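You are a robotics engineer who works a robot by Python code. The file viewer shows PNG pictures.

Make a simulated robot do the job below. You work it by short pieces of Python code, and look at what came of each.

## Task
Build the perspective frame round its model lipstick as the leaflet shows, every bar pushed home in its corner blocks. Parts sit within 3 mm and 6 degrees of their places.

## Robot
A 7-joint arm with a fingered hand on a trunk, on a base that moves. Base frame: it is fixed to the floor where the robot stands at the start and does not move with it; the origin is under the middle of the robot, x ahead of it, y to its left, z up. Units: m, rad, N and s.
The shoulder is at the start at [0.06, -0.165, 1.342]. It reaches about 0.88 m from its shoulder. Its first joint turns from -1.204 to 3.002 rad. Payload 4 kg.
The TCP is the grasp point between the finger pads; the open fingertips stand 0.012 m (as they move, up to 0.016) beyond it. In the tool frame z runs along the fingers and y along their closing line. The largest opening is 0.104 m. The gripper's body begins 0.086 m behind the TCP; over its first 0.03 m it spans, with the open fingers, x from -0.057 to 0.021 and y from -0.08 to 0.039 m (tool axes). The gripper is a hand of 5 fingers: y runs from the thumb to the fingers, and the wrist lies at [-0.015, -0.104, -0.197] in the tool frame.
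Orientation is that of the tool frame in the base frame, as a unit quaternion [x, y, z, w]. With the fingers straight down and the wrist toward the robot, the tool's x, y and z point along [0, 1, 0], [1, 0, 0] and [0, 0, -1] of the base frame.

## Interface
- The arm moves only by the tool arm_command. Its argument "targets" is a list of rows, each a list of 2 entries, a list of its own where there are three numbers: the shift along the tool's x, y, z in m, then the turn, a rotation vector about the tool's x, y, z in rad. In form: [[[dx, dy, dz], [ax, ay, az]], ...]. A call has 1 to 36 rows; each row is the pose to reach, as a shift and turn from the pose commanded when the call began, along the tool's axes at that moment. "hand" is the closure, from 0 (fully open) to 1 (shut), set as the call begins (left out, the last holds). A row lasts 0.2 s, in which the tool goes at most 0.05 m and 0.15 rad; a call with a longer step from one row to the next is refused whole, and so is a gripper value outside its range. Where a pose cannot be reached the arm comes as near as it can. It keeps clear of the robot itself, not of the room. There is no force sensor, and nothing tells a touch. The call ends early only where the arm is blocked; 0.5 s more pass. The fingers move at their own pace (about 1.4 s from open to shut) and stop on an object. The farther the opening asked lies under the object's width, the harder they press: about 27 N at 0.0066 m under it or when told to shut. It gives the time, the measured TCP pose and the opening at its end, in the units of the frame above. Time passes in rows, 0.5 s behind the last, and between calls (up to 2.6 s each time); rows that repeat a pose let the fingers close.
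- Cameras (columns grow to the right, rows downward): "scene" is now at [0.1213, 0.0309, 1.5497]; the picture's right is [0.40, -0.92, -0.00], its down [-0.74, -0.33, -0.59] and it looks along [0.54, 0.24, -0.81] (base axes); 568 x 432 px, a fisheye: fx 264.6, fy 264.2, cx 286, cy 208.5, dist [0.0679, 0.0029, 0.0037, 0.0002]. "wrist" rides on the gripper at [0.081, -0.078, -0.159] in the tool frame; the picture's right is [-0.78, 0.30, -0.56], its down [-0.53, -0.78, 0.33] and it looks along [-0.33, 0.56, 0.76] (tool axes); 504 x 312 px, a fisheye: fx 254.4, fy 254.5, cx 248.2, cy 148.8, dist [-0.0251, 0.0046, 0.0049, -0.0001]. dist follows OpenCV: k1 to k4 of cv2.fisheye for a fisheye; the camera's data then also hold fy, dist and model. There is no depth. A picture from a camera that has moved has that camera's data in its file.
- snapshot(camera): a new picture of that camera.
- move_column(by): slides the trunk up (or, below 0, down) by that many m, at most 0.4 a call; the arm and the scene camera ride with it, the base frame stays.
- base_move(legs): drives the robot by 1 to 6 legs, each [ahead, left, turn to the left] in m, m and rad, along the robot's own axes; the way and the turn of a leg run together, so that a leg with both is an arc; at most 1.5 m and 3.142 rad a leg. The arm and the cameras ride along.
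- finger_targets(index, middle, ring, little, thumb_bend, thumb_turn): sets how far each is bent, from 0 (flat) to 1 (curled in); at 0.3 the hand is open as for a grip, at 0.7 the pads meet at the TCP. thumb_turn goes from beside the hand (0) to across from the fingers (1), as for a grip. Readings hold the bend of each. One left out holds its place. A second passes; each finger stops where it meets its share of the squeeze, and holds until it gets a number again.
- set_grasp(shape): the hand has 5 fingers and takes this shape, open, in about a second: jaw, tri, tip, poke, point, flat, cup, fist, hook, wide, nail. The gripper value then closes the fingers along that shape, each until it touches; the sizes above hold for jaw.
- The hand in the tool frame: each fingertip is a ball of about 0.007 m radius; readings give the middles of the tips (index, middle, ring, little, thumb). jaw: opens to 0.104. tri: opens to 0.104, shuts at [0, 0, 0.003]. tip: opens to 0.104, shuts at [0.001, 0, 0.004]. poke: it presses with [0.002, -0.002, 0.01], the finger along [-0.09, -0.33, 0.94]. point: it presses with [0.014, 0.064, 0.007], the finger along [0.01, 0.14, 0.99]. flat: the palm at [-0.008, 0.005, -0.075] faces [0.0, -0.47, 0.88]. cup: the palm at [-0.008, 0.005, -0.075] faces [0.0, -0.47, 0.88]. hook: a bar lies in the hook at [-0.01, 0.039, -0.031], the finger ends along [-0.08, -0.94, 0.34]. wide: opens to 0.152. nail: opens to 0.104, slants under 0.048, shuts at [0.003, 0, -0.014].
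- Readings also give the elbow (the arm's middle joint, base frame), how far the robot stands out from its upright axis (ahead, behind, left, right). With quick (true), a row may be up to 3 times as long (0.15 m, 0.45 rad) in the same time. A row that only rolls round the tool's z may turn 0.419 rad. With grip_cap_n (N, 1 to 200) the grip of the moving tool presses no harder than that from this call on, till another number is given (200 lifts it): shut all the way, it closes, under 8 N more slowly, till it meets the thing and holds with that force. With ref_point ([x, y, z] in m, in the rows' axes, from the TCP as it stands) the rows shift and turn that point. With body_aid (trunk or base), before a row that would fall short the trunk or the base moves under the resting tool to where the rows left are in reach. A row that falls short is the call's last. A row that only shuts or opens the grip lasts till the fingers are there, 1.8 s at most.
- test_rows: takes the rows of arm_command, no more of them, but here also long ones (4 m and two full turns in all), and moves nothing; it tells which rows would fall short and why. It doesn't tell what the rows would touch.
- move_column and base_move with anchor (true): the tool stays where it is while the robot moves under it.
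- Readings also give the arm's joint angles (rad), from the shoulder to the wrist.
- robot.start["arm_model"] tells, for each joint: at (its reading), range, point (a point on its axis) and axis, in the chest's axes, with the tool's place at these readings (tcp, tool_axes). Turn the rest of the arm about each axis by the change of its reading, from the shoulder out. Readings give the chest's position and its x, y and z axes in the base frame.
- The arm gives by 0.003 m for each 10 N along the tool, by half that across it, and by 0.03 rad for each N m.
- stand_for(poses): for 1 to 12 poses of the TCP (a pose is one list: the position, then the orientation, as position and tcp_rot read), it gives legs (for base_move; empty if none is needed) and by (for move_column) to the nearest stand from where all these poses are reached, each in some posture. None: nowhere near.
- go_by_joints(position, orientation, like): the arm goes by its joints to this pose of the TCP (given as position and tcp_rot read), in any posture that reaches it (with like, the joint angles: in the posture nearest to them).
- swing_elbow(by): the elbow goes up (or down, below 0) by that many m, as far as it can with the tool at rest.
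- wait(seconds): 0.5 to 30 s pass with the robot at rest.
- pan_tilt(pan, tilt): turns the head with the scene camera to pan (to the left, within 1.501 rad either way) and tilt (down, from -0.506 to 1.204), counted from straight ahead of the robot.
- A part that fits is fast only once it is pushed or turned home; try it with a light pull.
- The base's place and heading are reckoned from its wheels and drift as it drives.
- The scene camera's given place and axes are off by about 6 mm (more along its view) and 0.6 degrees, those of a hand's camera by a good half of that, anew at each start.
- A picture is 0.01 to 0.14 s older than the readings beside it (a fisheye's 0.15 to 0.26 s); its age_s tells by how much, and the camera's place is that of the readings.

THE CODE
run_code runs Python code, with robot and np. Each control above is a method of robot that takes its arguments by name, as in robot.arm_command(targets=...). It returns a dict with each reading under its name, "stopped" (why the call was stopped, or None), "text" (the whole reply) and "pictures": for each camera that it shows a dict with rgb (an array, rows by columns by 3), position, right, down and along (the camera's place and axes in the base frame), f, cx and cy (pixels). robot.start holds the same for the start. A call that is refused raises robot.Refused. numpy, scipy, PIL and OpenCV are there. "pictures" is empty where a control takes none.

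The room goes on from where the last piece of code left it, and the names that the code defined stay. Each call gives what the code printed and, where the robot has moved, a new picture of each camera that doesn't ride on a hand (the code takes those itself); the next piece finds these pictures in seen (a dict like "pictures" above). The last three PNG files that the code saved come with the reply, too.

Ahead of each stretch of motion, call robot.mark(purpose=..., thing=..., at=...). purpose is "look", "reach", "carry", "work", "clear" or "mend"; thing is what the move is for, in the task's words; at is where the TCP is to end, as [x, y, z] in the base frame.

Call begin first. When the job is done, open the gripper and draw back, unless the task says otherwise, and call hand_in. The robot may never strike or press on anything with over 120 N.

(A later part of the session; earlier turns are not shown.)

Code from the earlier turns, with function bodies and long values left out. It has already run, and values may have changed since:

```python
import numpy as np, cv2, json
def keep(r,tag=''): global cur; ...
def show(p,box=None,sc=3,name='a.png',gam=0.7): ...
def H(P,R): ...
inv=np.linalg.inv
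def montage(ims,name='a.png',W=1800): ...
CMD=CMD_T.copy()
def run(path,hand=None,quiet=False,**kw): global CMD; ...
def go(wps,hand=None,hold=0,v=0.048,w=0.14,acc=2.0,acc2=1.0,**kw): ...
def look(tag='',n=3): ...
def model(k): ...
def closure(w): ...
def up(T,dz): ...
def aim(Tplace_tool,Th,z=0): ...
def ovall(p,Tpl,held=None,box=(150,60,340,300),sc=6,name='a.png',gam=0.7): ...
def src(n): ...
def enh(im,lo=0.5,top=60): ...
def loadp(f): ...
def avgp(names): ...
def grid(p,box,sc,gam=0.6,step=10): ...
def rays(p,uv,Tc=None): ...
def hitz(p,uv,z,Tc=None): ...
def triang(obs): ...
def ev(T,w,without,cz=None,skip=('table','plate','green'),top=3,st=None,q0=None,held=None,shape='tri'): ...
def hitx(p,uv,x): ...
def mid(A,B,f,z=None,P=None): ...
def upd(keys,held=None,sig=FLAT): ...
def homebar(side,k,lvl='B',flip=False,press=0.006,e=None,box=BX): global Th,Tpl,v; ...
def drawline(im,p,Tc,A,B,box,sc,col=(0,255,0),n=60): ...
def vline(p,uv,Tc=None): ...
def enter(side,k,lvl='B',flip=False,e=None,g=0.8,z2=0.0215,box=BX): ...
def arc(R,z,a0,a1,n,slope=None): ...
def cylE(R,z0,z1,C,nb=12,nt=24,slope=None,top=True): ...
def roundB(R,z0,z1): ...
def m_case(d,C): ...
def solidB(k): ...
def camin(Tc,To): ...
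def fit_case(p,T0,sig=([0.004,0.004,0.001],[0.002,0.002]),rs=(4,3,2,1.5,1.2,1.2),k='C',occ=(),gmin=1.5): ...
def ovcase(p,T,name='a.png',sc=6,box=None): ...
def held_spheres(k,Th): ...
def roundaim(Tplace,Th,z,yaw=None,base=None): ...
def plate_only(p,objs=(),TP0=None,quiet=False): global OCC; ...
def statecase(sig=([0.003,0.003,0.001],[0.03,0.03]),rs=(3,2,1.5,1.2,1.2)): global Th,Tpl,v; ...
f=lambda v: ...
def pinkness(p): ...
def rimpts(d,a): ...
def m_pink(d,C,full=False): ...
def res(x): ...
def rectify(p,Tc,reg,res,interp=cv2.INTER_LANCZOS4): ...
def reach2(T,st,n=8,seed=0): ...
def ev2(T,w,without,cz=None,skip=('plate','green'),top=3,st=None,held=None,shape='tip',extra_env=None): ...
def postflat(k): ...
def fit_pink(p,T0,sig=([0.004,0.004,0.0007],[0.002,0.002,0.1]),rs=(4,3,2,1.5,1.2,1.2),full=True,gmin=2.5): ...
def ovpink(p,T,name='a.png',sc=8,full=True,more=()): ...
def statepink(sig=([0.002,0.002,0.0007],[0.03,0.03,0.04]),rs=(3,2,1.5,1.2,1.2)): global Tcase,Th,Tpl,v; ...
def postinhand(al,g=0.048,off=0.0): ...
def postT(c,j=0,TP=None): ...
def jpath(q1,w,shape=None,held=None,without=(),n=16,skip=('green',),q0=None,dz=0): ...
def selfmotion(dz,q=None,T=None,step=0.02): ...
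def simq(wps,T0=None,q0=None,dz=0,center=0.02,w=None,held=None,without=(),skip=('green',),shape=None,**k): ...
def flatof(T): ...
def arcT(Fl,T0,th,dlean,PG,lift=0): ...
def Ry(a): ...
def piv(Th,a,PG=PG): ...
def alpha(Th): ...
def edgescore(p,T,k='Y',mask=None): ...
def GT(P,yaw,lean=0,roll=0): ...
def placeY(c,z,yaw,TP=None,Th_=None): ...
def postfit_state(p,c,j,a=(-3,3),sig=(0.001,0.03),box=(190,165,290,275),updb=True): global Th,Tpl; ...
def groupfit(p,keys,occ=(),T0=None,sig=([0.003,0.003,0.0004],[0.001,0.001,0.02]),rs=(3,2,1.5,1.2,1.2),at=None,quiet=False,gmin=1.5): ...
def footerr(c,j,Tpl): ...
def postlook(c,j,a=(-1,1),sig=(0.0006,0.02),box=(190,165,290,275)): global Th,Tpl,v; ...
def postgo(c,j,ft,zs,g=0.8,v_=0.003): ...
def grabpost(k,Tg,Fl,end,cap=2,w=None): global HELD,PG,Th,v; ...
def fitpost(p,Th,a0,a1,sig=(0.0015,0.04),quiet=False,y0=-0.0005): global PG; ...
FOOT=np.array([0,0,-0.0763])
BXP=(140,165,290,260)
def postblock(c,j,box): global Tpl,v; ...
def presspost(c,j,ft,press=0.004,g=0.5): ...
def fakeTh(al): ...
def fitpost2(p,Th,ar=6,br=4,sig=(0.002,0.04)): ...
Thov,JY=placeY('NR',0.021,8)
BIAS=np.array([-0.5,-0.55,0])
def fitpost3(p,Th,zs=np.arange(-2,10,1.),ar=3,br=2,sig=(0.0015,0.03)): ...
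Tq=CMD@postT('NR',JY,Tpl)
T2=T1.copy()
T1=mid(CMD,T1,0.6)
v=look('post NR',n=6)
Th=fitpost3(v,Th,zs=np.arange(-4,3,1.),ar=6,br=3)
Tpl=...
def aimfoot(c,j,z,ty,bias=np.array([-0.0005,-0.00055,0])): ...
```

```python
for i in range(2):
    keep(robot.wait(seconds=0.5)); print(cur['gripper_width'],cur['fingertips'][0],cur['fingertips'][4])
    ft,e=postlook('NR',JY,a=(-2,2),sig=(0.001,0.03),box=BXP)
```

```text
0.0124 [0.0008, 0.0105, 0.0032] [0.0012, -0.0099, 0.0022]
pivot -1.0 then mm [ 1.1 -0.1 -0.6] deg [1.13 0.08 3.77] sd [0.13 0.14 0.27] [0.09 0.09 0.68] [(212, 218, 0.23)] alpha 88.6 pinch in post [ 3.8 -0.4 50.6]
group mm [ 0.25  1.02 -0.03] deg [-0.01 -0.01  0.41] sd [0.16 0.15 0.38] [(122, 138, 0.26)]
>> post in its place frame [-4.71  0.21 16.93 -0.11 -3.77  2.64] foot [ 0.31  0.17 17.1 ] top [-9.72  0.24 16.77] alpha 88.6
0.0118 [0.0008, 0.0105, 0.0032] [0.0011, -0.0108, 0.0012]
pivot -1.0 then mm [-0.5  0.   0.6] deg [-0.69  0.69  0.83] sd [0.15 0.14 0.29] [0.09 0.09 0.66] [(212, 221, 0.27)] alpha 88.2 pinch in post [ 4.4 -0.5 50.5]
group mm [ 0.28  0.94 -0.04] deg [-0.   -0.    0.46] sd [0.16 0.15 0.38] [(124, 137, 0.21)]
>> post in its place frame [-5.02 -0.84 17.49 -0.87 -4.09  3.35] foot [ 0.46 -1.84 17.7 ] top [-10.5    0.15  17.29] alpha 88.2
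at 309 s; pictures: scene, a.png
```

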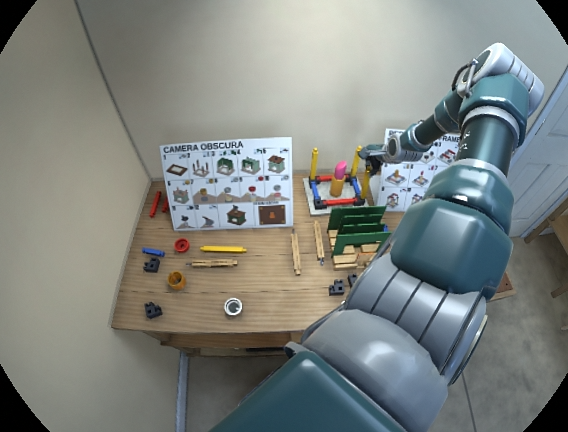

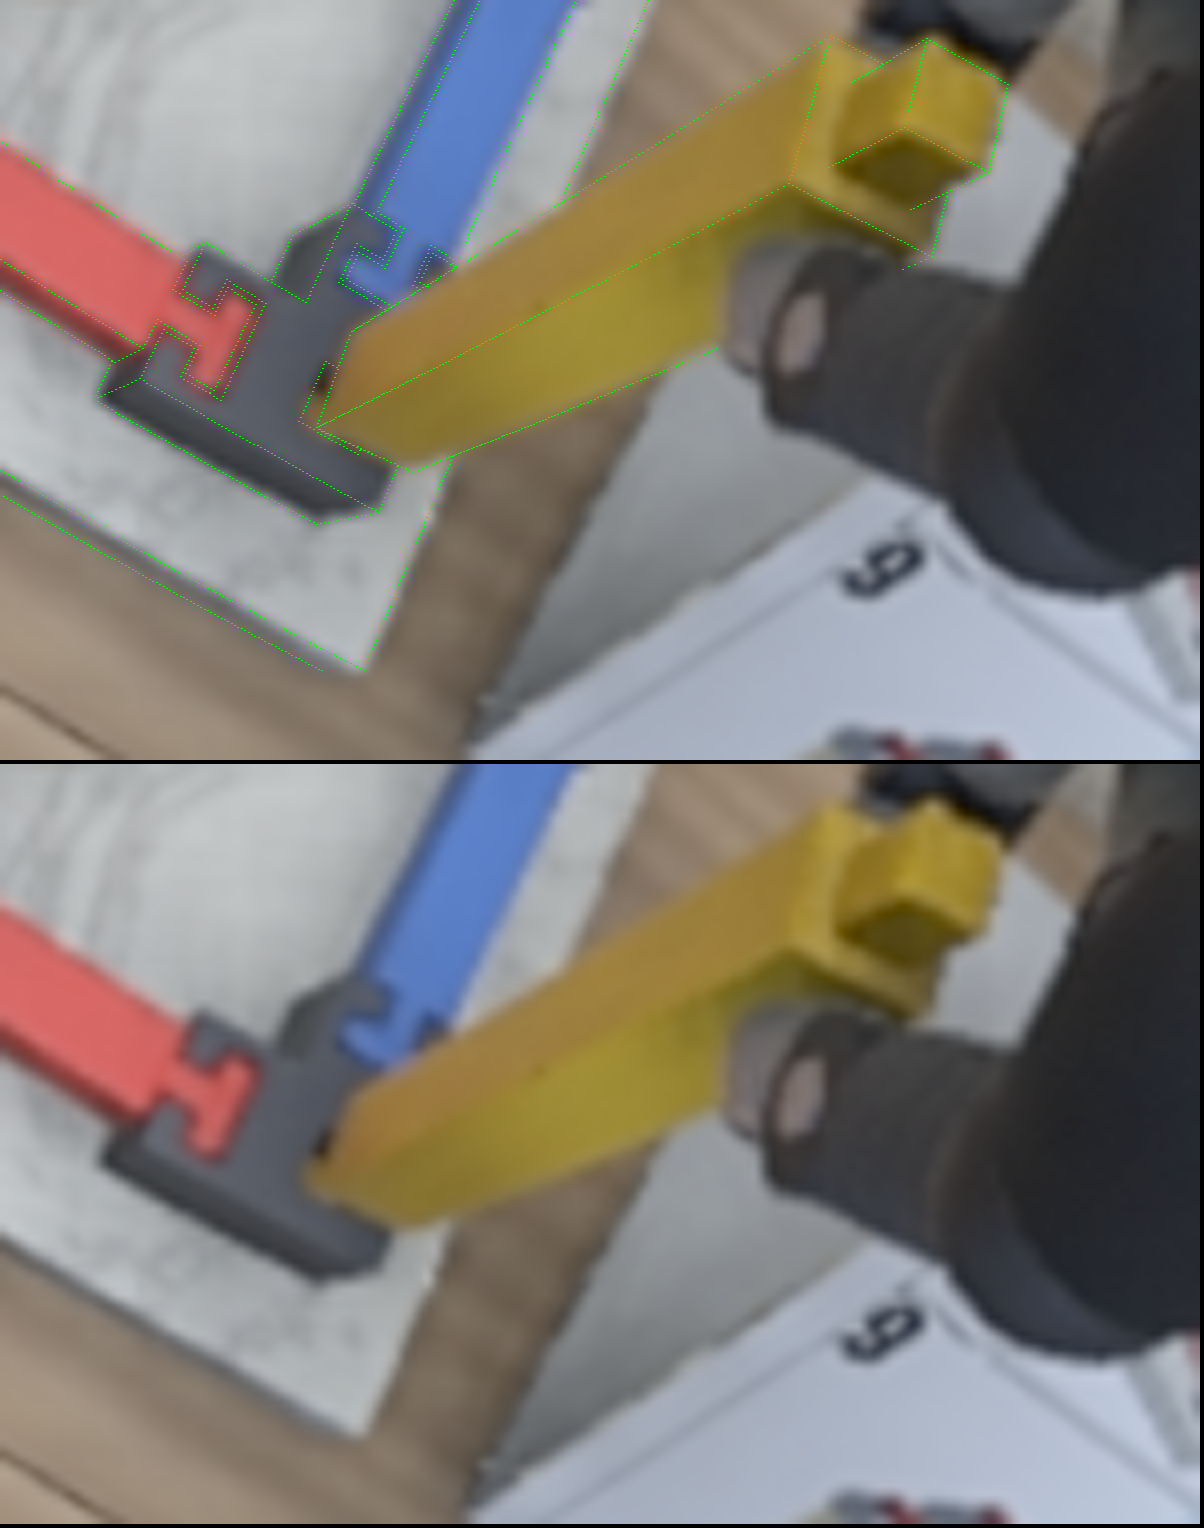

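```python
robot.mark(purpose='work',thing='push the third yellow post into the near-right block',at=aim(postT('NR',JY,Tpl),Th,0)[:3,3].tolist())
postgo('NR',JY,np.array([0.2,-0.8,17.4]),[0.0155,0.0115],g=1.0,v_=0.0007)
def relook(c,j,zs=np.arange(-3,6,1.),ar=2,br=2):
    global v,Th,Tpl
    v=look('post '+c,n=6); Th=fitpost3(v,Th,zs=zs,ar=ar,br=br)
    Tpl=groupfit(v,['B'+c],[(Th,model('Y')[1]),(Th@H([0,0,-0.004],np.eye(3)),model('Y')[1])],sig=([0.003,0.003,0.0004],[0.001,0.001,0.008])); r=footerr(c,j,Tpl)
    montage([ovall(v,Tpl,('Y',Th),box=BXP,sc=8,name=None),show(v,BXP,8,None,0.7)],'a.png'); return r
ft,e=relook('NR',JY)
```

```text
t 311.2 P [0.9092, -0.0674, 0.9309] yaw 9.2 z [ 0.051 -0.033 -0.998] w 0.0063 q [-0.415, 1.929, -0.756, 1.477, 2.482, 0.138, -0.11] elb [0.6151, -0.0953, 1.3885] chest z 1.3006  
   meas-cmd mm [-3.5 -0.5 -0.5] deg [ 0.13 -0.09 -0.26]
[ 4.31  0.   -1.    3.  ]
pivot 0.0 then mm [ 0.5 -0.  -1.1] deg [-0.19  0.53 -0.35] sd [0.16 0.14 0.31] [0.08 0.09 0.66] [(213, 221, 0.25)] alpha 88.8 pinch in post [ 4.  -0.5 47.4]
group mm [-1.03  0.53 -0.02] deg [-0.   -0.    0.45] sd [0.16 0.15 0.38] [(128, 140, 0.22)]
>> post in its place frame [-4.14  1.73 13.73 -0.05 -3.56  3.05] foot [ 0.59  1.79 13.88] top [-8.87  1.67 13.58] alpha 88.8
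at 311 s; pictures: scene, a.png
```

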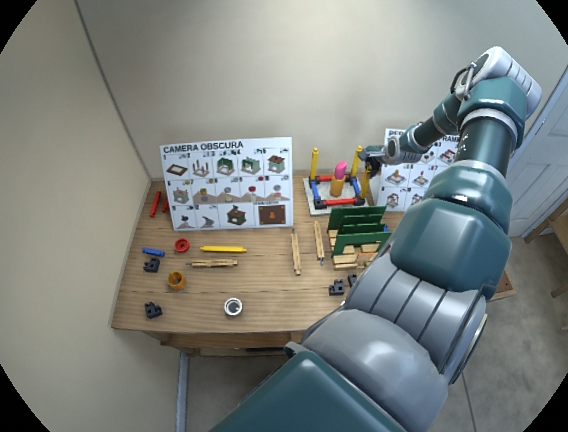

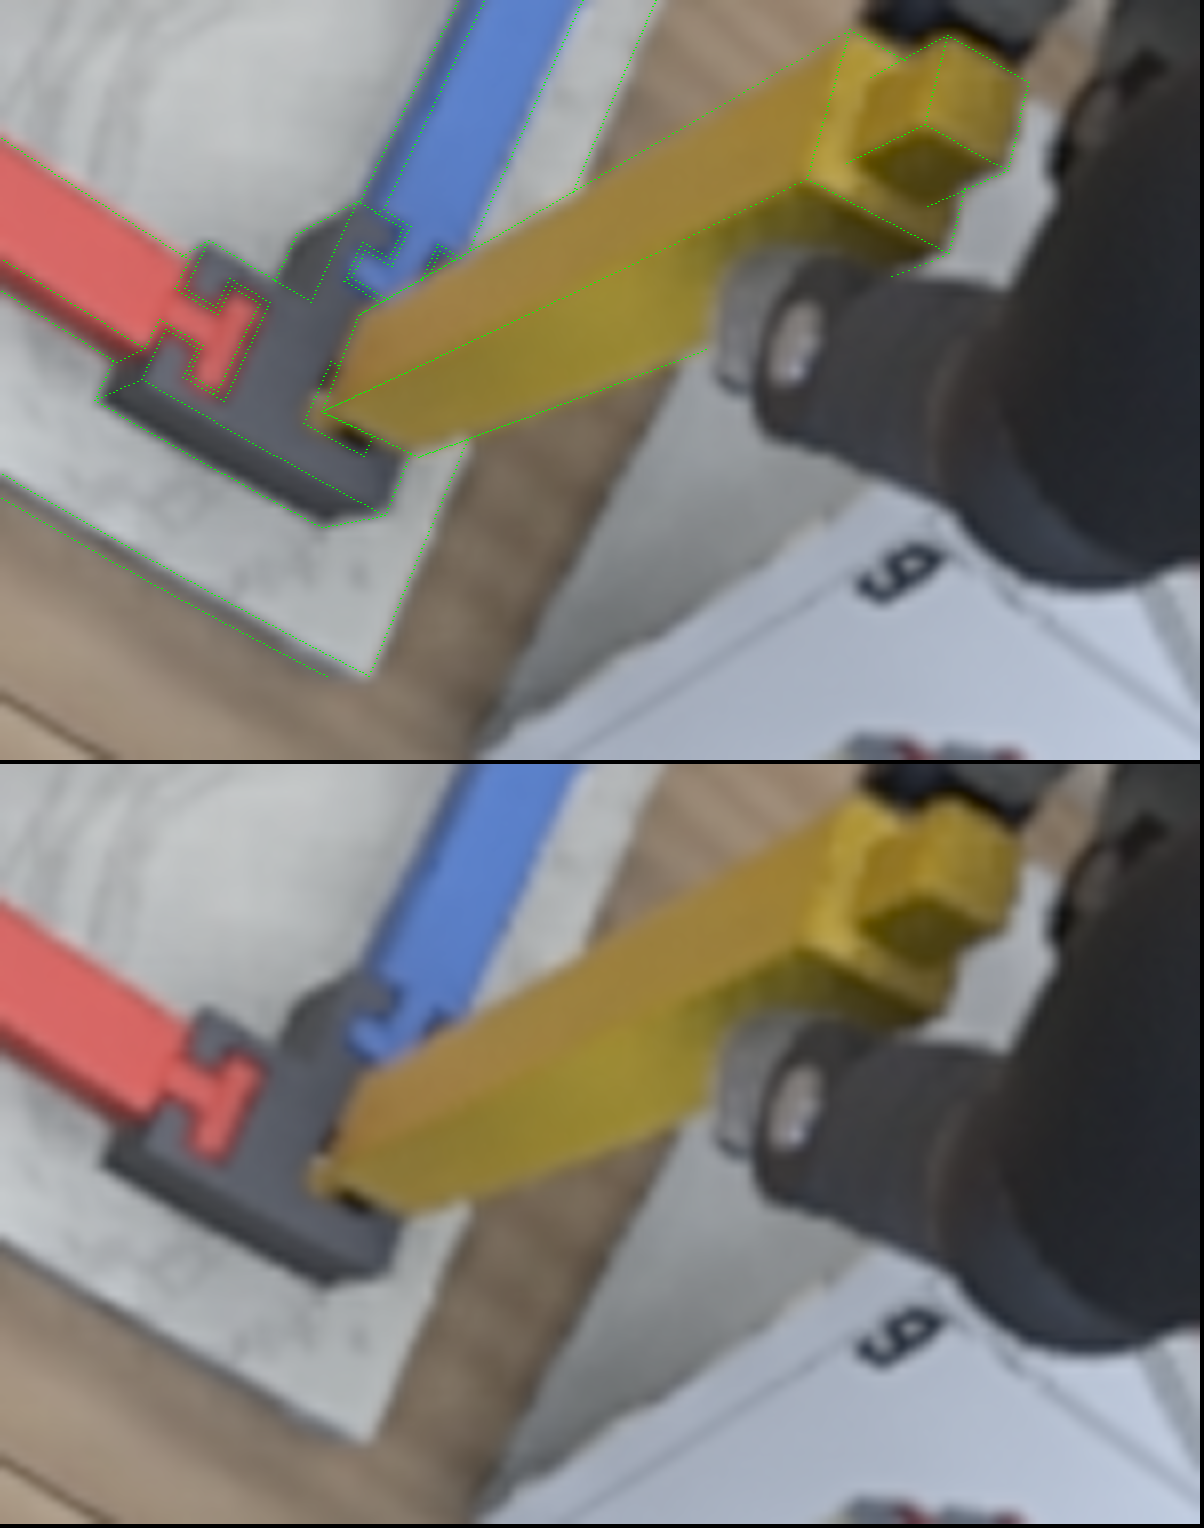

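```python
robot.mark(purpose='mend',thing='third yellow post: tenon off the rim, over the hole',at=CMD[:3,3].tolist())
Tq=CMD@postT('NR',JY,Tpl); T1=up(CMD,0.0035); T1[:3,3]+=Tq[:3,:3]@np.array([0,-0.001,0])
go([T1],v=0.002,acc=0.5,acc2=0.5,hold=3,hand=1.0,grip_cap_n=2); print(cur['gripper_width'],cur['fingertips'],cur['bend'])
ft,e=relook('NR',JY,zs=np.arange(-5,2,1.))
keep(robot.wait(seconds=0.5)); print(cur['gripper_width'],cur['fingertips'],cur['bend'])
ft,e=postlook('NR',JY,a=(-2,2),sig=(0.001,0.03),box=BXP)
```

```text
t 312.5 P [0.91, -0.0655, 0.9347] yaw 9.2 z [ 0.051 -0.033 -0.998] w 0.0054 q [-0.403, 1.936, -0.77, 1.485, 2.478, 0.138, -0.106] elb [0.6118, -0.0956, 1.3925] chest z 1.3006  
   meas-cmd mm [-1.7  1.6 -0.2] deg [ 0.13 -0.09 -0.26]
0.0054 [[0.0013, 0.0117, 0.0041], [-0.0084, -0.0022, -0.0512], [-0.025, -0.0073, -0.059], [-0.0358, -0.0085, -0.065], [-0.0001, -0.011, 0.0028]] [0.66, 0.95, 0.97, 0.98, 0.68, 1.0]
[4.28 0.   0.   0.  ]
pivot 0.0 then mm [0. 0. 0.] deg [-0.34  0.02  1.72] sd [0.16 0.14 0.29] [0.08 0.09 0.65] [(214, 225, 0.21)] alpha 88.8 pinch in post [ 4.1 -0.5 47.4]
group mm [0.34 0.9  0.03] deg [-0.   -0.    0.49] sd [0.15 0.15 0.38] [(131, 138, 0.17)]
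>> post in its place frame [-4.27  0.59 17.21 -0.42 -3.56  4.65] foot [ 0.48  0.22 17.36] top [-9.02  0.96 17.06] alpha 88.8
0.0054 [[0.0013, 0.0117, 0.0041], [-0.0084, -0.0022, -0.0512], [-0.025, -0.0073, -0.059], [-0.0358, -0.0085, -0.065], [-0.0001, -0.011, 0.0028]] [0.66, 0.95, 0.97, 0.98, 0.68, 1.0]
pivot 0.0 then mm [-0.1  0.   0.1] deg [-0.    0.07  0.46] sd [0.16 0.14 0.28] [0.08 0.08 0.64] [(215, 229, 0.22)] alpha 88.8 pinch in post [ 4.2 -0.5 47.4]
group mm [0.3  0.74 0.02] deg [-0.   -0.    0.31] sd [0.15 0.15 0.38] [(125, 140, 0.15)]
>> post in its place frame [-4.52  0.57 17.16 -0.44 -3.48  5.28] foot [ 0.13  0.2  17.3 ] top [-9.17  0.94 17.02] alpha 88.8
at 313 s; pictures: scene, a.png
```

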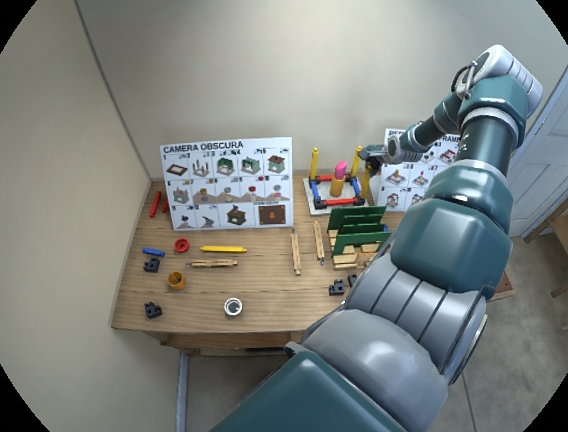

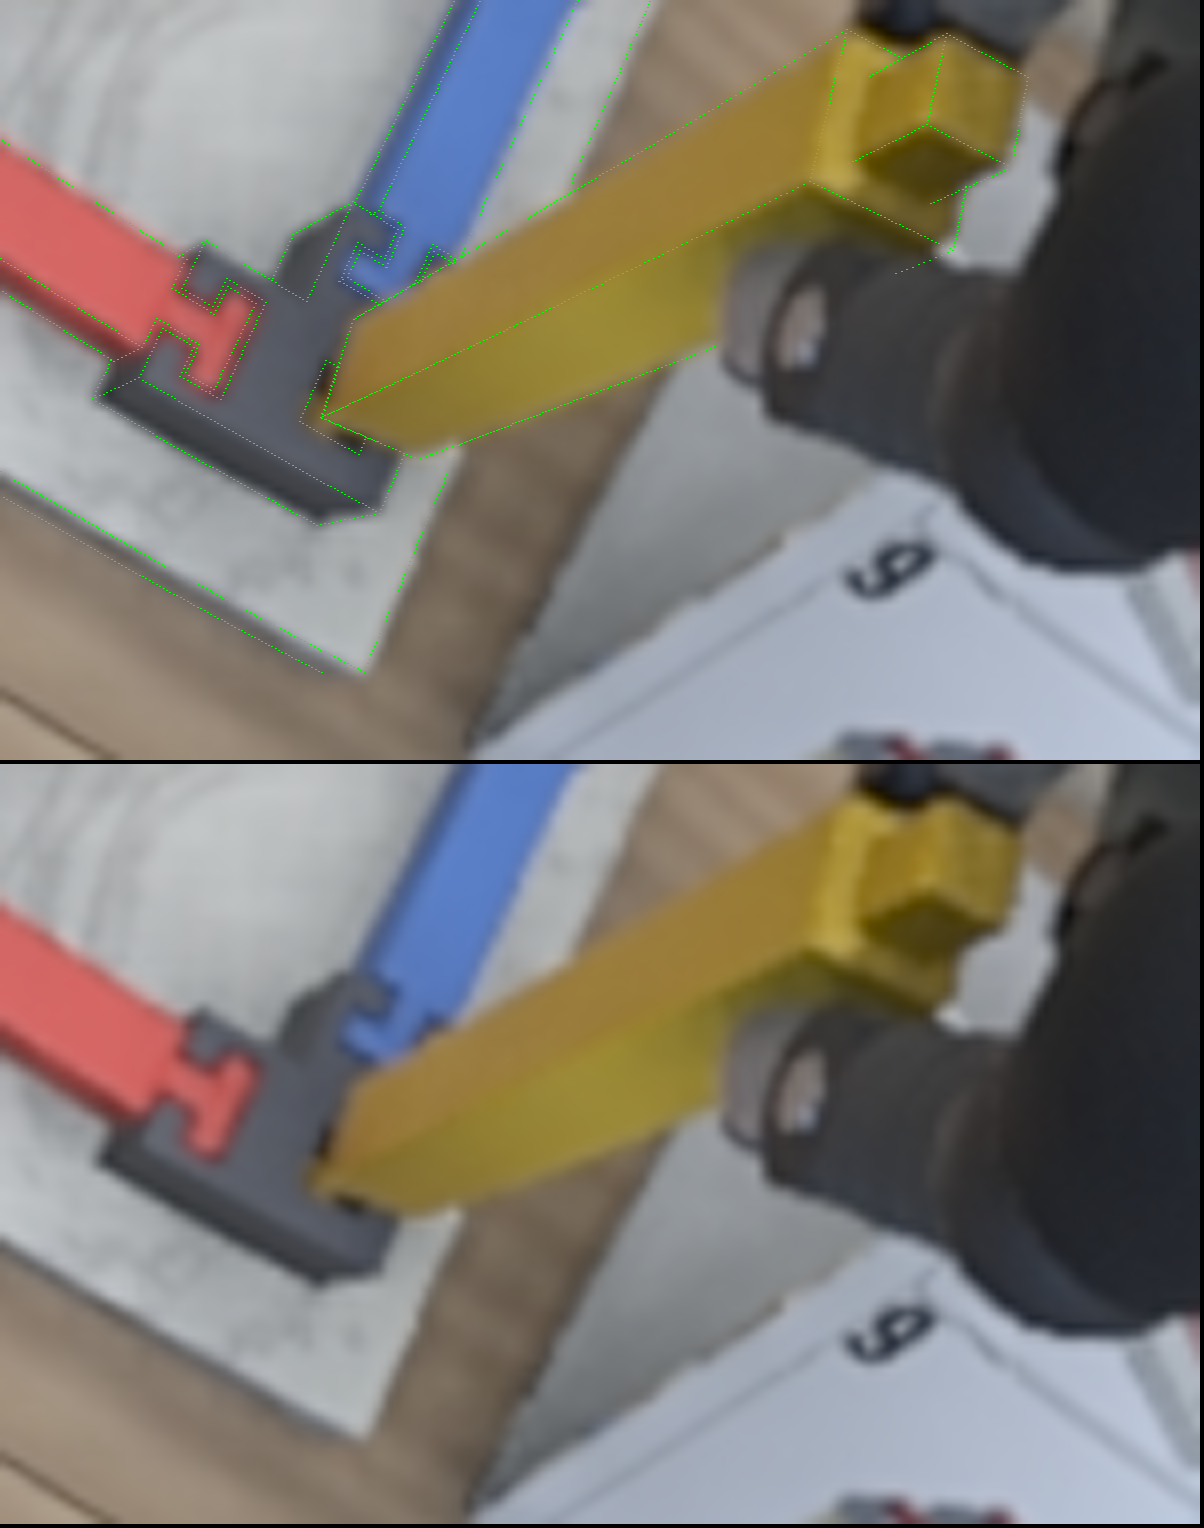

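```python
robot.mark(purpose='work',thing='push the third yellow post into the near-right block',at=aim(postT('NR',JY,Tpl),Th,0)[:3,3].tolist())
go([aimfoot('NR',JY,0.0158,-3.5)],v=0.001,w=0.03,acc=0.5,acc2=0.5,hold=1); print(cur['gripper_width'],cur['fingertips'])
ft,e=postlook('NR',JY,a=(-2,2),sig=(0.001,0.03),box=BXP)
```

```text
t 314.4 P [0.9063, -0.0671, 0.9336] yaw 4.5 z [ 0.058 -0.04  -0.997] w 0.0054 q [-0.6, 2.028, -0.707, 1.525, 2.552, 0.239, 0.023] elb [0.6297, -0.0624, 1.4059] chest z 1.301  
   meas-cmd mm [-3.5 -0.4  0.2] deg [-0.11 -0.08  0.22]
0.0054 [[0.0013, 0.0117, 0.0041], [-0.0084, -0.0022, -0.0512], [-0.025, -0.0073, -0.059], [-0.0358, -0.0085, -0.065], [-0.0001, -0.011, 0.0028]]
pivot 1.0 then mm [0.  0.  0.1] deg [ 0.    0.08 -0.23] sd [0.17 0.14 0.28] [0.07 0.08 0.63] [(220, 231, 0.17)] alpha 89.9 pinch in post [ 4.2 -0.5 47.3]
group mm [-1.04 -0.14  0.05] deg [-0.   -0.    0.23] sd [0.16 0.17 0.38] [(129, 135, 0.27)]
>> post in its place frame [-7.080e+00 -7.600e-01  1.576e+01 -1.000e-02 -2.660e+00  4.600e-01] foot [-3.54 -0.77 15.84] top [-10.62  -0.76  15.67] alpha 89.9
at 314 s; pictures: scene, a.png
```

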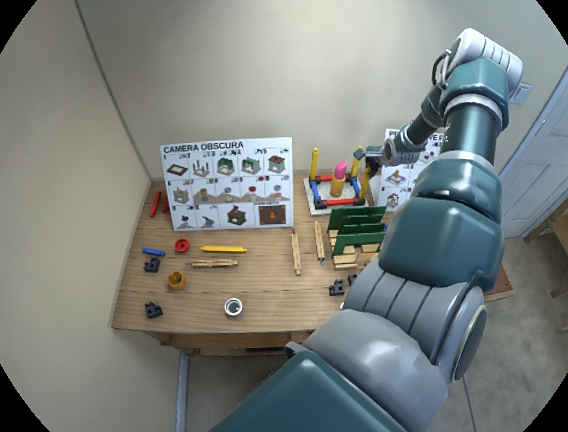

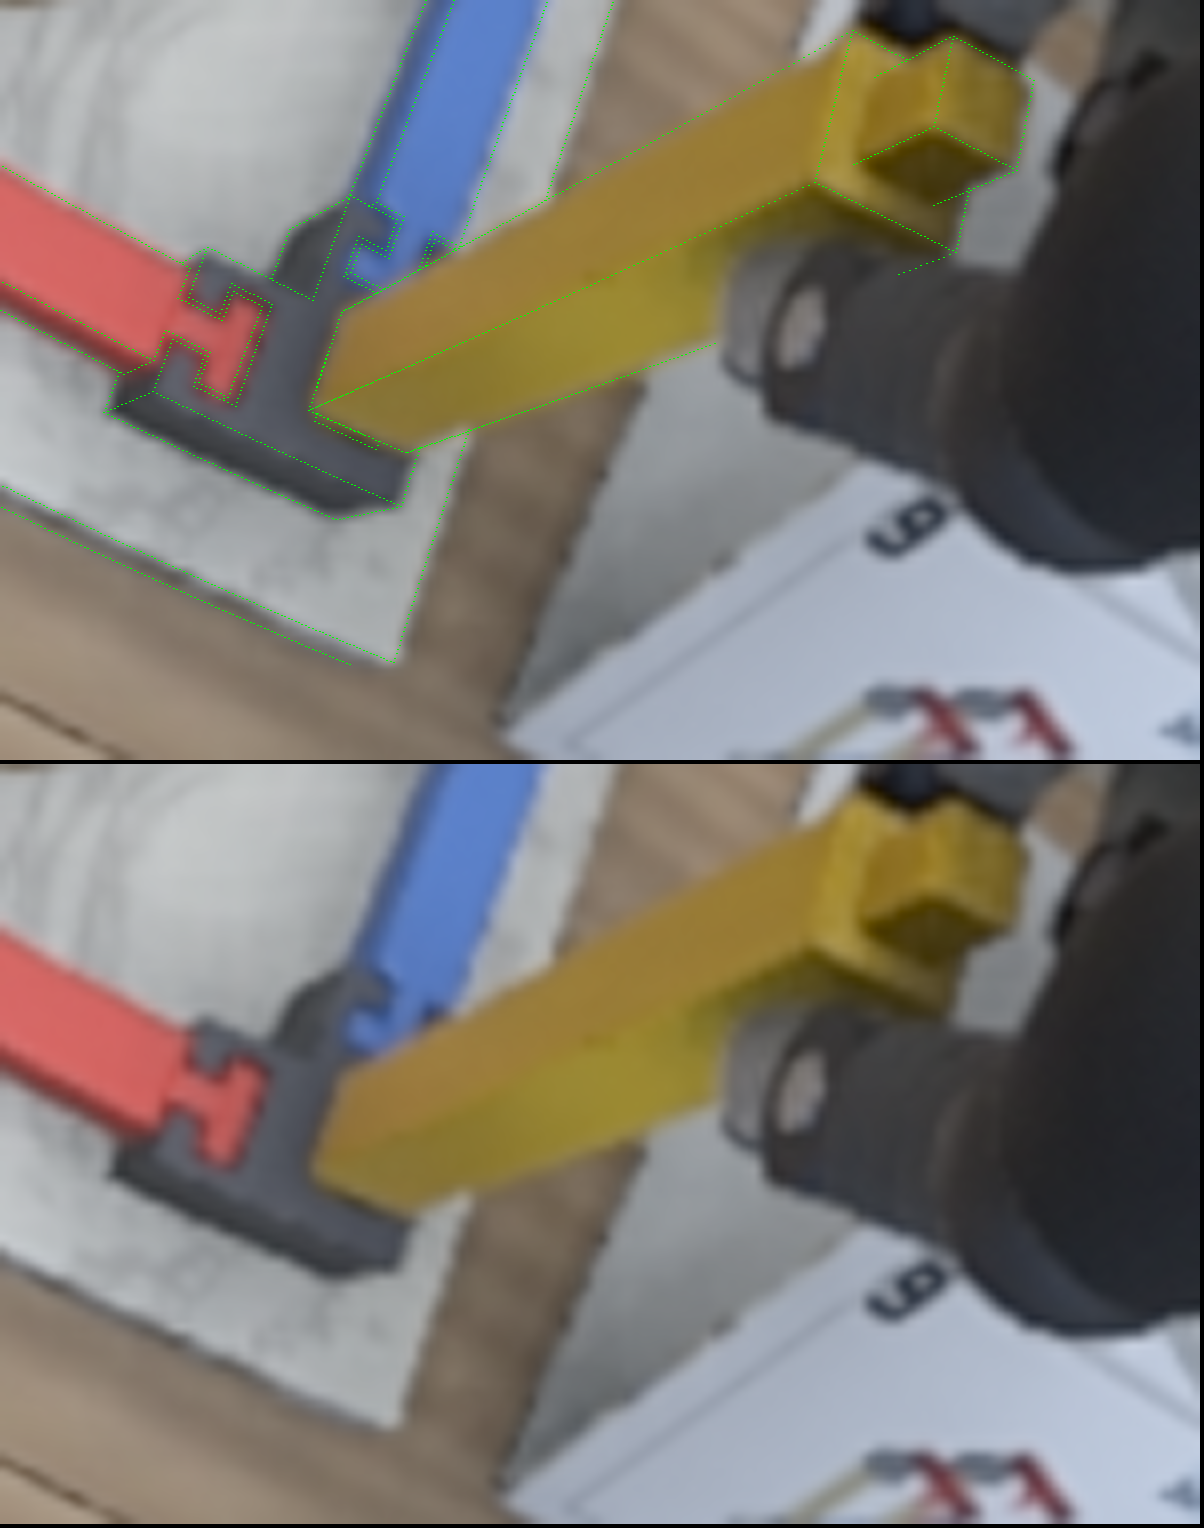

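```python
postgo('NR',JY,ft-BIAS,[0.0155],g=1.0); print(cur['gripper_width'],cur['fingertips'])
ft,e=postlook('NR',JY,a=(-2,2),sig=(0.001,0.03),box=BXP)
```

```text
t 315.3 P [0.908, -0.0692, 0.9343] yaw 4.5 z [ 0.058 -0.043 -0.997] w 0.0054 q [-0.585, 2.018, -0.717, 1.517, 2.538, 0.232, 0.023] elb [0.6274, -0.0671, 1.4038] chest z 1.301  
   meas-cmd mm [-2.4  0.4  1.3] deg [-0.27 -0.09  0.21]
0.0054 [[0.0013, 0.0117, 0.0041], [-0.0084, -0.0022, -0.0512], [-0.025, -0.0073, -0.059], [-0.0358, -0.0085, -0.065], [-0.0001, -0.011, 0.0028]]
pivot -2.0 then mm [-0.   0.   0.1] deg [0.09 0.33 0.44] sd [0.16 0.14 0.29] [0.08 0.1  0.65] [(211, 224, 0.22)] alpha 88.2 pinch in post [ 4.2 -0.5 47.2]
group mm [ 0.33 -0.17 -0.03] deg [-0.    0.    0.63] sd [0.15 0.16 0.38] [(140, 147, 0.25)]
>> post in its place frame [-2.18 -1.53 16.35 -0.09 -4.43  0.41] foot [ 3.71 -1.63 16.58] top [-8.07 -1.43 16.13] alpha 88.2
at 315 s; pictures: scene, a.png
```

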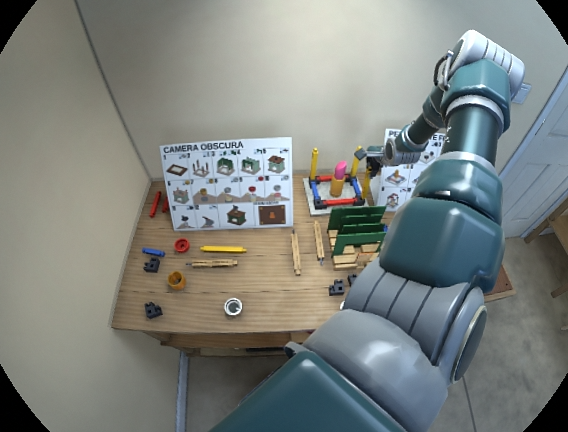

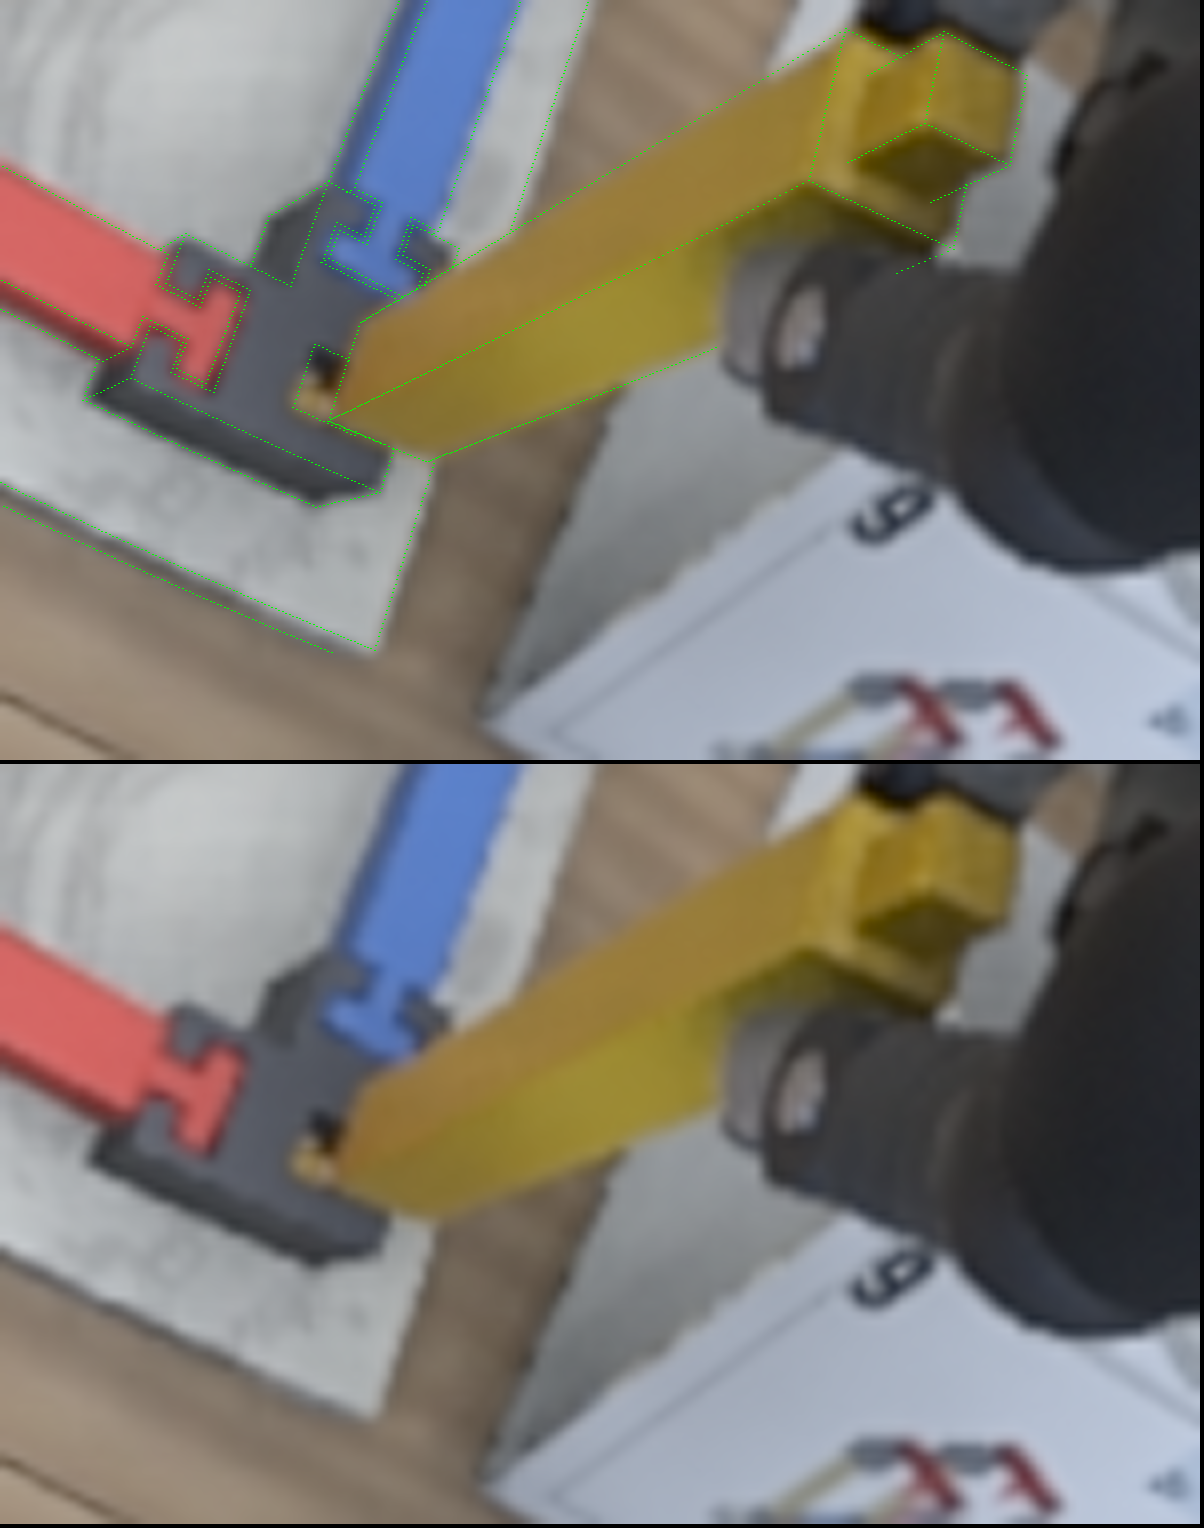

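```python
def nudge(c,j,d,hold=6,n=3):
    Tq=CMD@postT(c,j,Tpl); T0=CMD.copy(); out=[]
    for i in range(n):
        T=T0.copy(); T[:3,3]+=Tq[:3,:3]@np.array(d)/1e3*(i+1)/n; out.append(T)
    run(out+[out[-1]]*hold)
nudge('NR',JY,[-2.0,0.9,-0.8]); print(cur['gripper_width'],cur['fingertips'])
ft,e=postlook('NR',JY,a=(-2,2),sig=(0.001,0.03),box=BXP)
```

```text
t 317.2 P [0.9087, -0.0687, 0.9329] yaw 4.5 z [ 0.058 -0.043 -0.997] w 0.0054 q [-0.597, 2.021, -0.707, 1.517, 2.545, 0.234, 0.023] elb [0.6287, -0.0627, 1.4054] chest z 1.301  
   meas-cmd mm [-2.3 -1.2  0.7] deg [-0.27 -0.09  0.21]
0.0054 [[0.0013, 0.0117, 0.0041], [-0.0084, -0.0022, -0.0512], [-0.025, -0.0073, -0.059], [-0.0358, -0.0085, -0.065], [-0.0001, -0.011, 0.0028]]
pivot 0.0 then mm [ 0.   0.  -0.1] deg [ 0.02  0.53 -0.26] sd [0.16 0.14 0.29] [0.08 0.09 0.62] [(217, 229, 0.19)] alpha 88.8 pinch in post [ 4.2 -0.5 47.3]
group mm [ 0.51 -0.43  0.03] deg [0.   0.   0.59] sd [0.16 0.15 0.38] [(130, 143, 0.24)]
>> post in its place frame [-3.96 -0.89 15.63 -0.1  -3.94  0.21] foot [ 1.28 -1.02 15.81] top [-9.2  -0.76 15.45] alpha 88.8
at 317 s; pictures: scene, a.png
```

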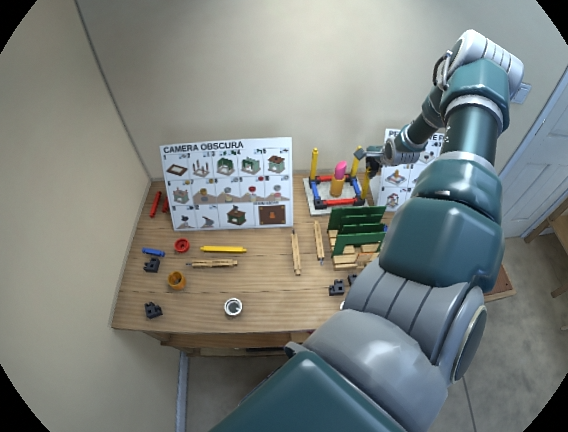

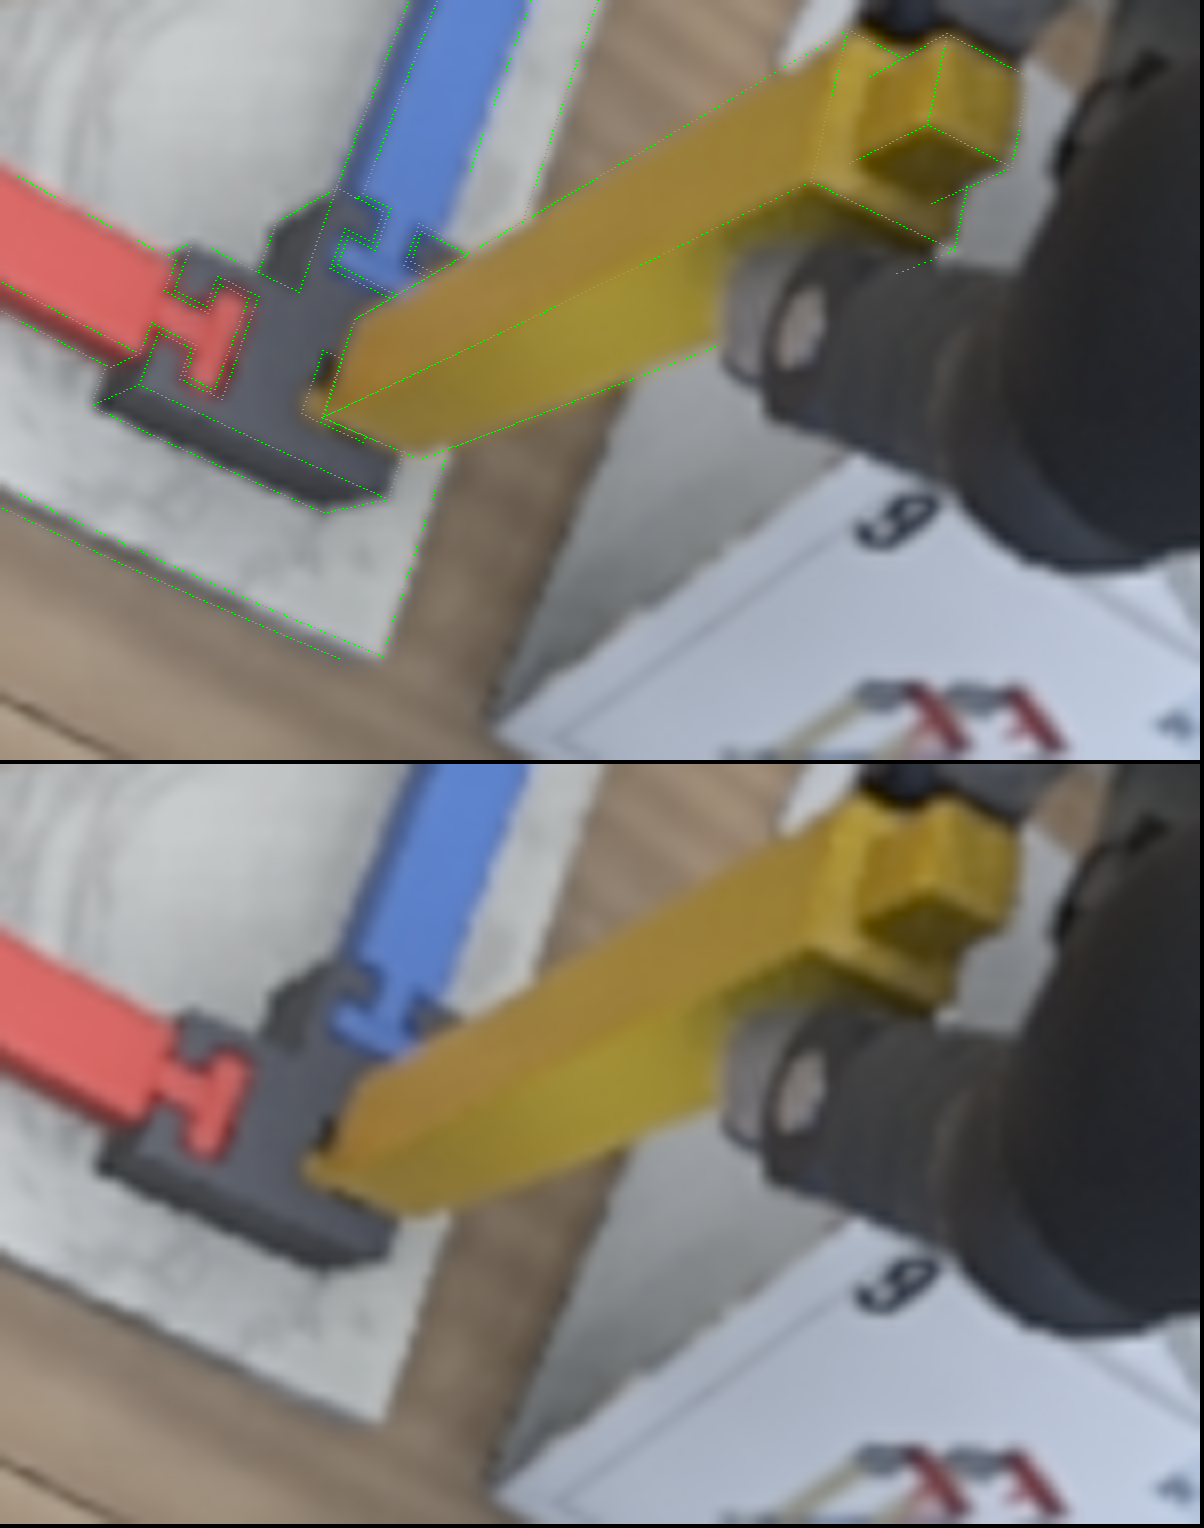

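```python
nudge('NR',JY,[-1.3,0.45,-0.6],hold=4); print(cur['gripper_width'],cur['fingertips'])
ft,e=postlook('NR',JY,a=(-2,2),sig=(0.001,0.03),box=BXP)
```

```text
t 318.7 P [0.909, -0.0659, 0.9318] yaw 4.5 z [ 0.058 -0.043 -0.997] w 0.0054 q [-0.611, 2.023, -0.696, 1.515, 2.55, 0.236, 0.021] elb [0.6298, -0.064, 1.4043] chest z 1.301  
   meas-cmd mm [-2.3  0.3  0.2] deg [-0.27 -0.09  0.21]
0.0054 [[0.0013, 0.0117, 0.0041], [-0.0084, -0.0022, -0.0512], [-0.025, -0.0073, -0.059], [-0.0358, -0.0085, -0.065], [-0.0001, -0.011, 0.0028]]
pivot 0.0 then mm [-0.   0.  -0.1] deg [-0.02  0.17 -0.47] sd [0.16 0.14 0.29] [0.08 0.09 0.63] [(219, 230, 0.22)] alpha 88.9 pinch in post [ 4.2 -0.5 47.3]
group mm [0.54 0.23 0.06] deg [0.01 0.   0.36] sd [0.16 0.16 0.38] [(128, 140, 0.25)]
>> post in its place frame [-5.32 -0.16 13.81 -0.11 -3.74 -0.09] foot [-0.35 -0.32 13.97] top [-1.029e+01 -1.000e-02  1.365e+01] alpha 88.9
at 319 s; pictures: scene, a.png
```

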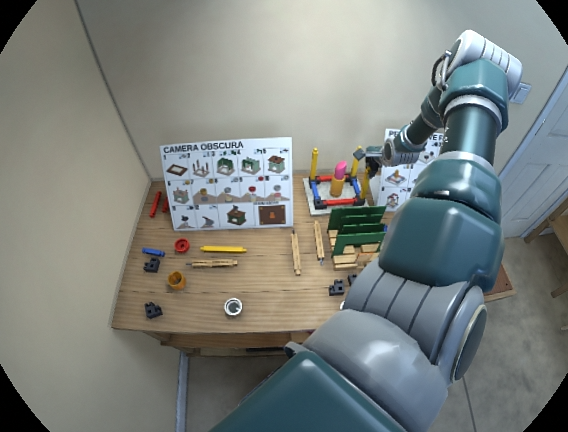

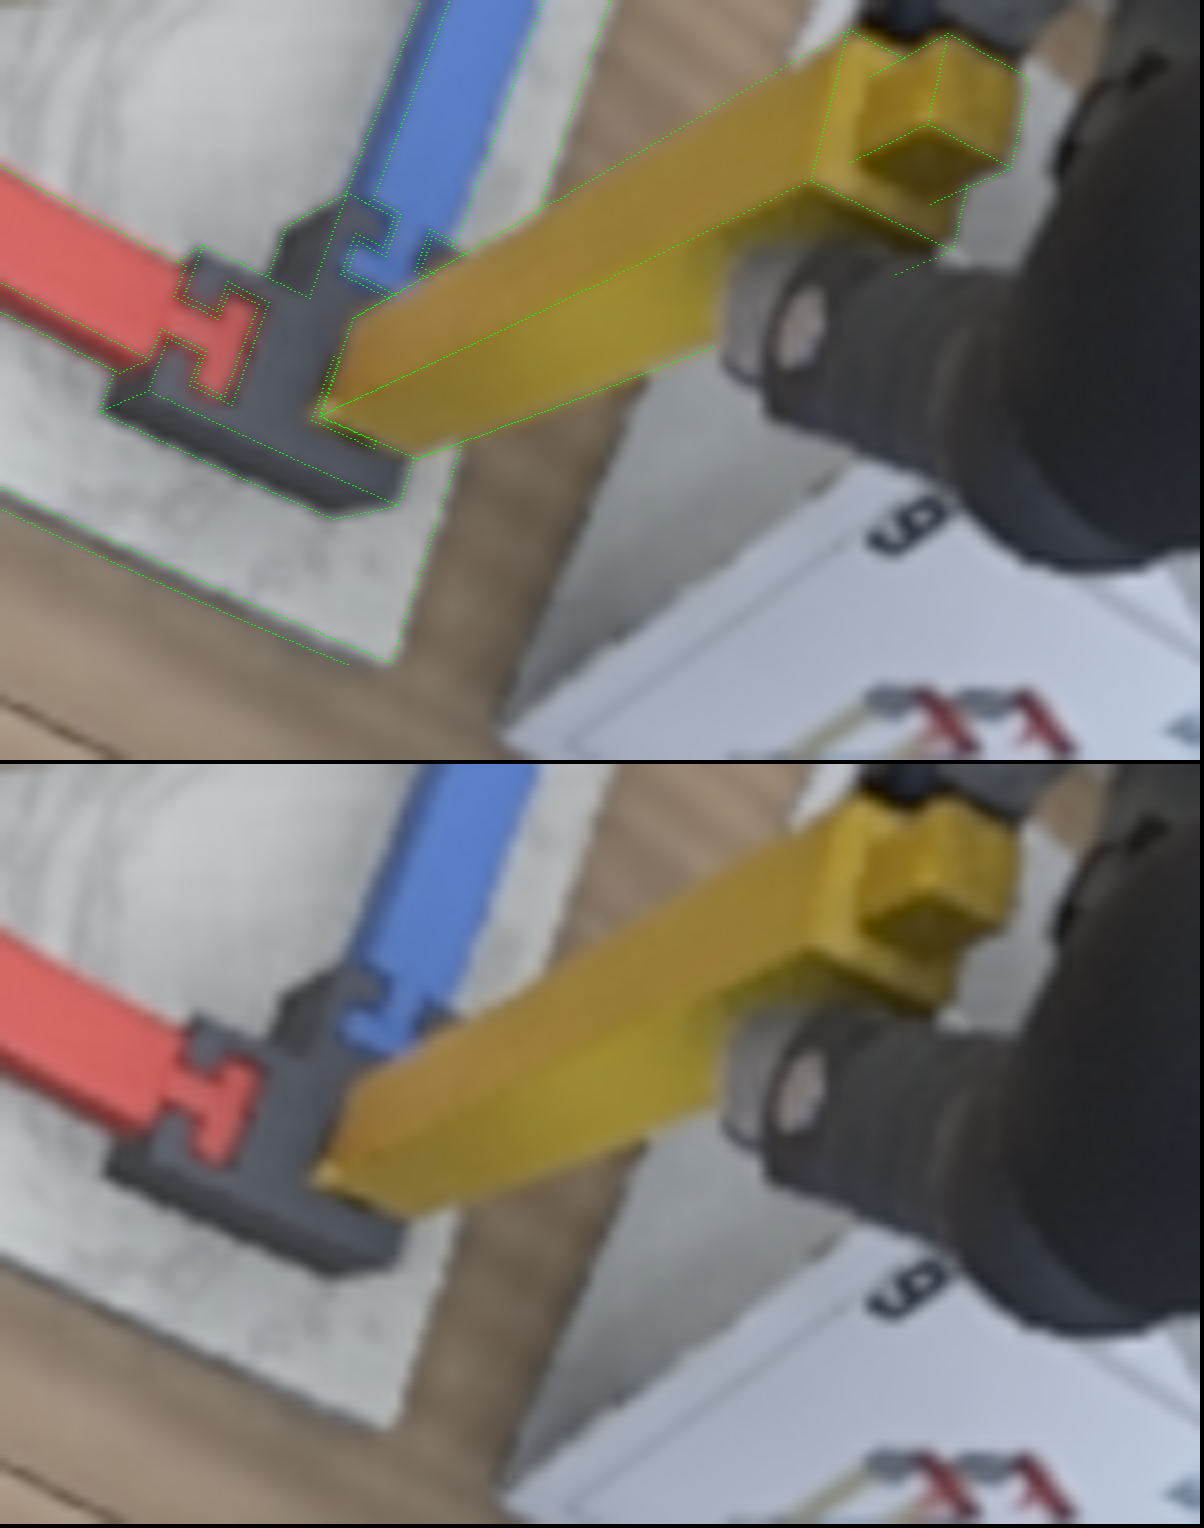

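```python
nudge('NR',JY,[0,0,-5],hold=1,n=4); print(cur['gripper_width'],cur['fingertips'])
ft,e=relook('NR',JY,zs=np.arange(-1,6,1.),ar=2,br=1)
```

```text
t 319.8 P [0.9097, -0.0656, 0.9258] yaw 4.6 z [ 0.054 -0.042 -0.998] w 0.0054 q [-0.635, 2.016, -0.677, 1.508, 2.557, 0.243, 0.017] elb [0.6302, -0.0638, 1.397] chest z 1.301  
   meas-cmd mm [-1.6  0.5 -0.8] deg [-0.21  0.16  0.37]
0.0054 [[0.0013, 0.0117, 0.0041], [-0.0084, -0.0022, -0.0512], [-0.025, -0.0073, -0.059], [-0.0358, -0.0085, -0.065], [-0.0001, -0.011, 0.0028]]
[4.1 0.  0.  0. ]
pivot 0.0 then mm [0. 0. 0.] deg [-0.21  0.27 -0.03] sd [0.17 0.14 0.29] [0.08 0.08 0.65] [(224, 230, 0.23)] alpha 89.2 pinch in post [ 4.2 -0.5 47.3]
group mm [ 0.43  1.66 -0.03] deg [0.   0.   0.32] sd [0.16 0.17 0.38] [(120, 134, 0.24)]
>> post in its place frame [-4.9   0.36  8.56 -0.41 -3.43  0.07] foot [-0.34 -0.18  8.7 ] top [-9.47  0.91  8.43] alpha 89.2
at 320 s; pictures: scene, a.png
```

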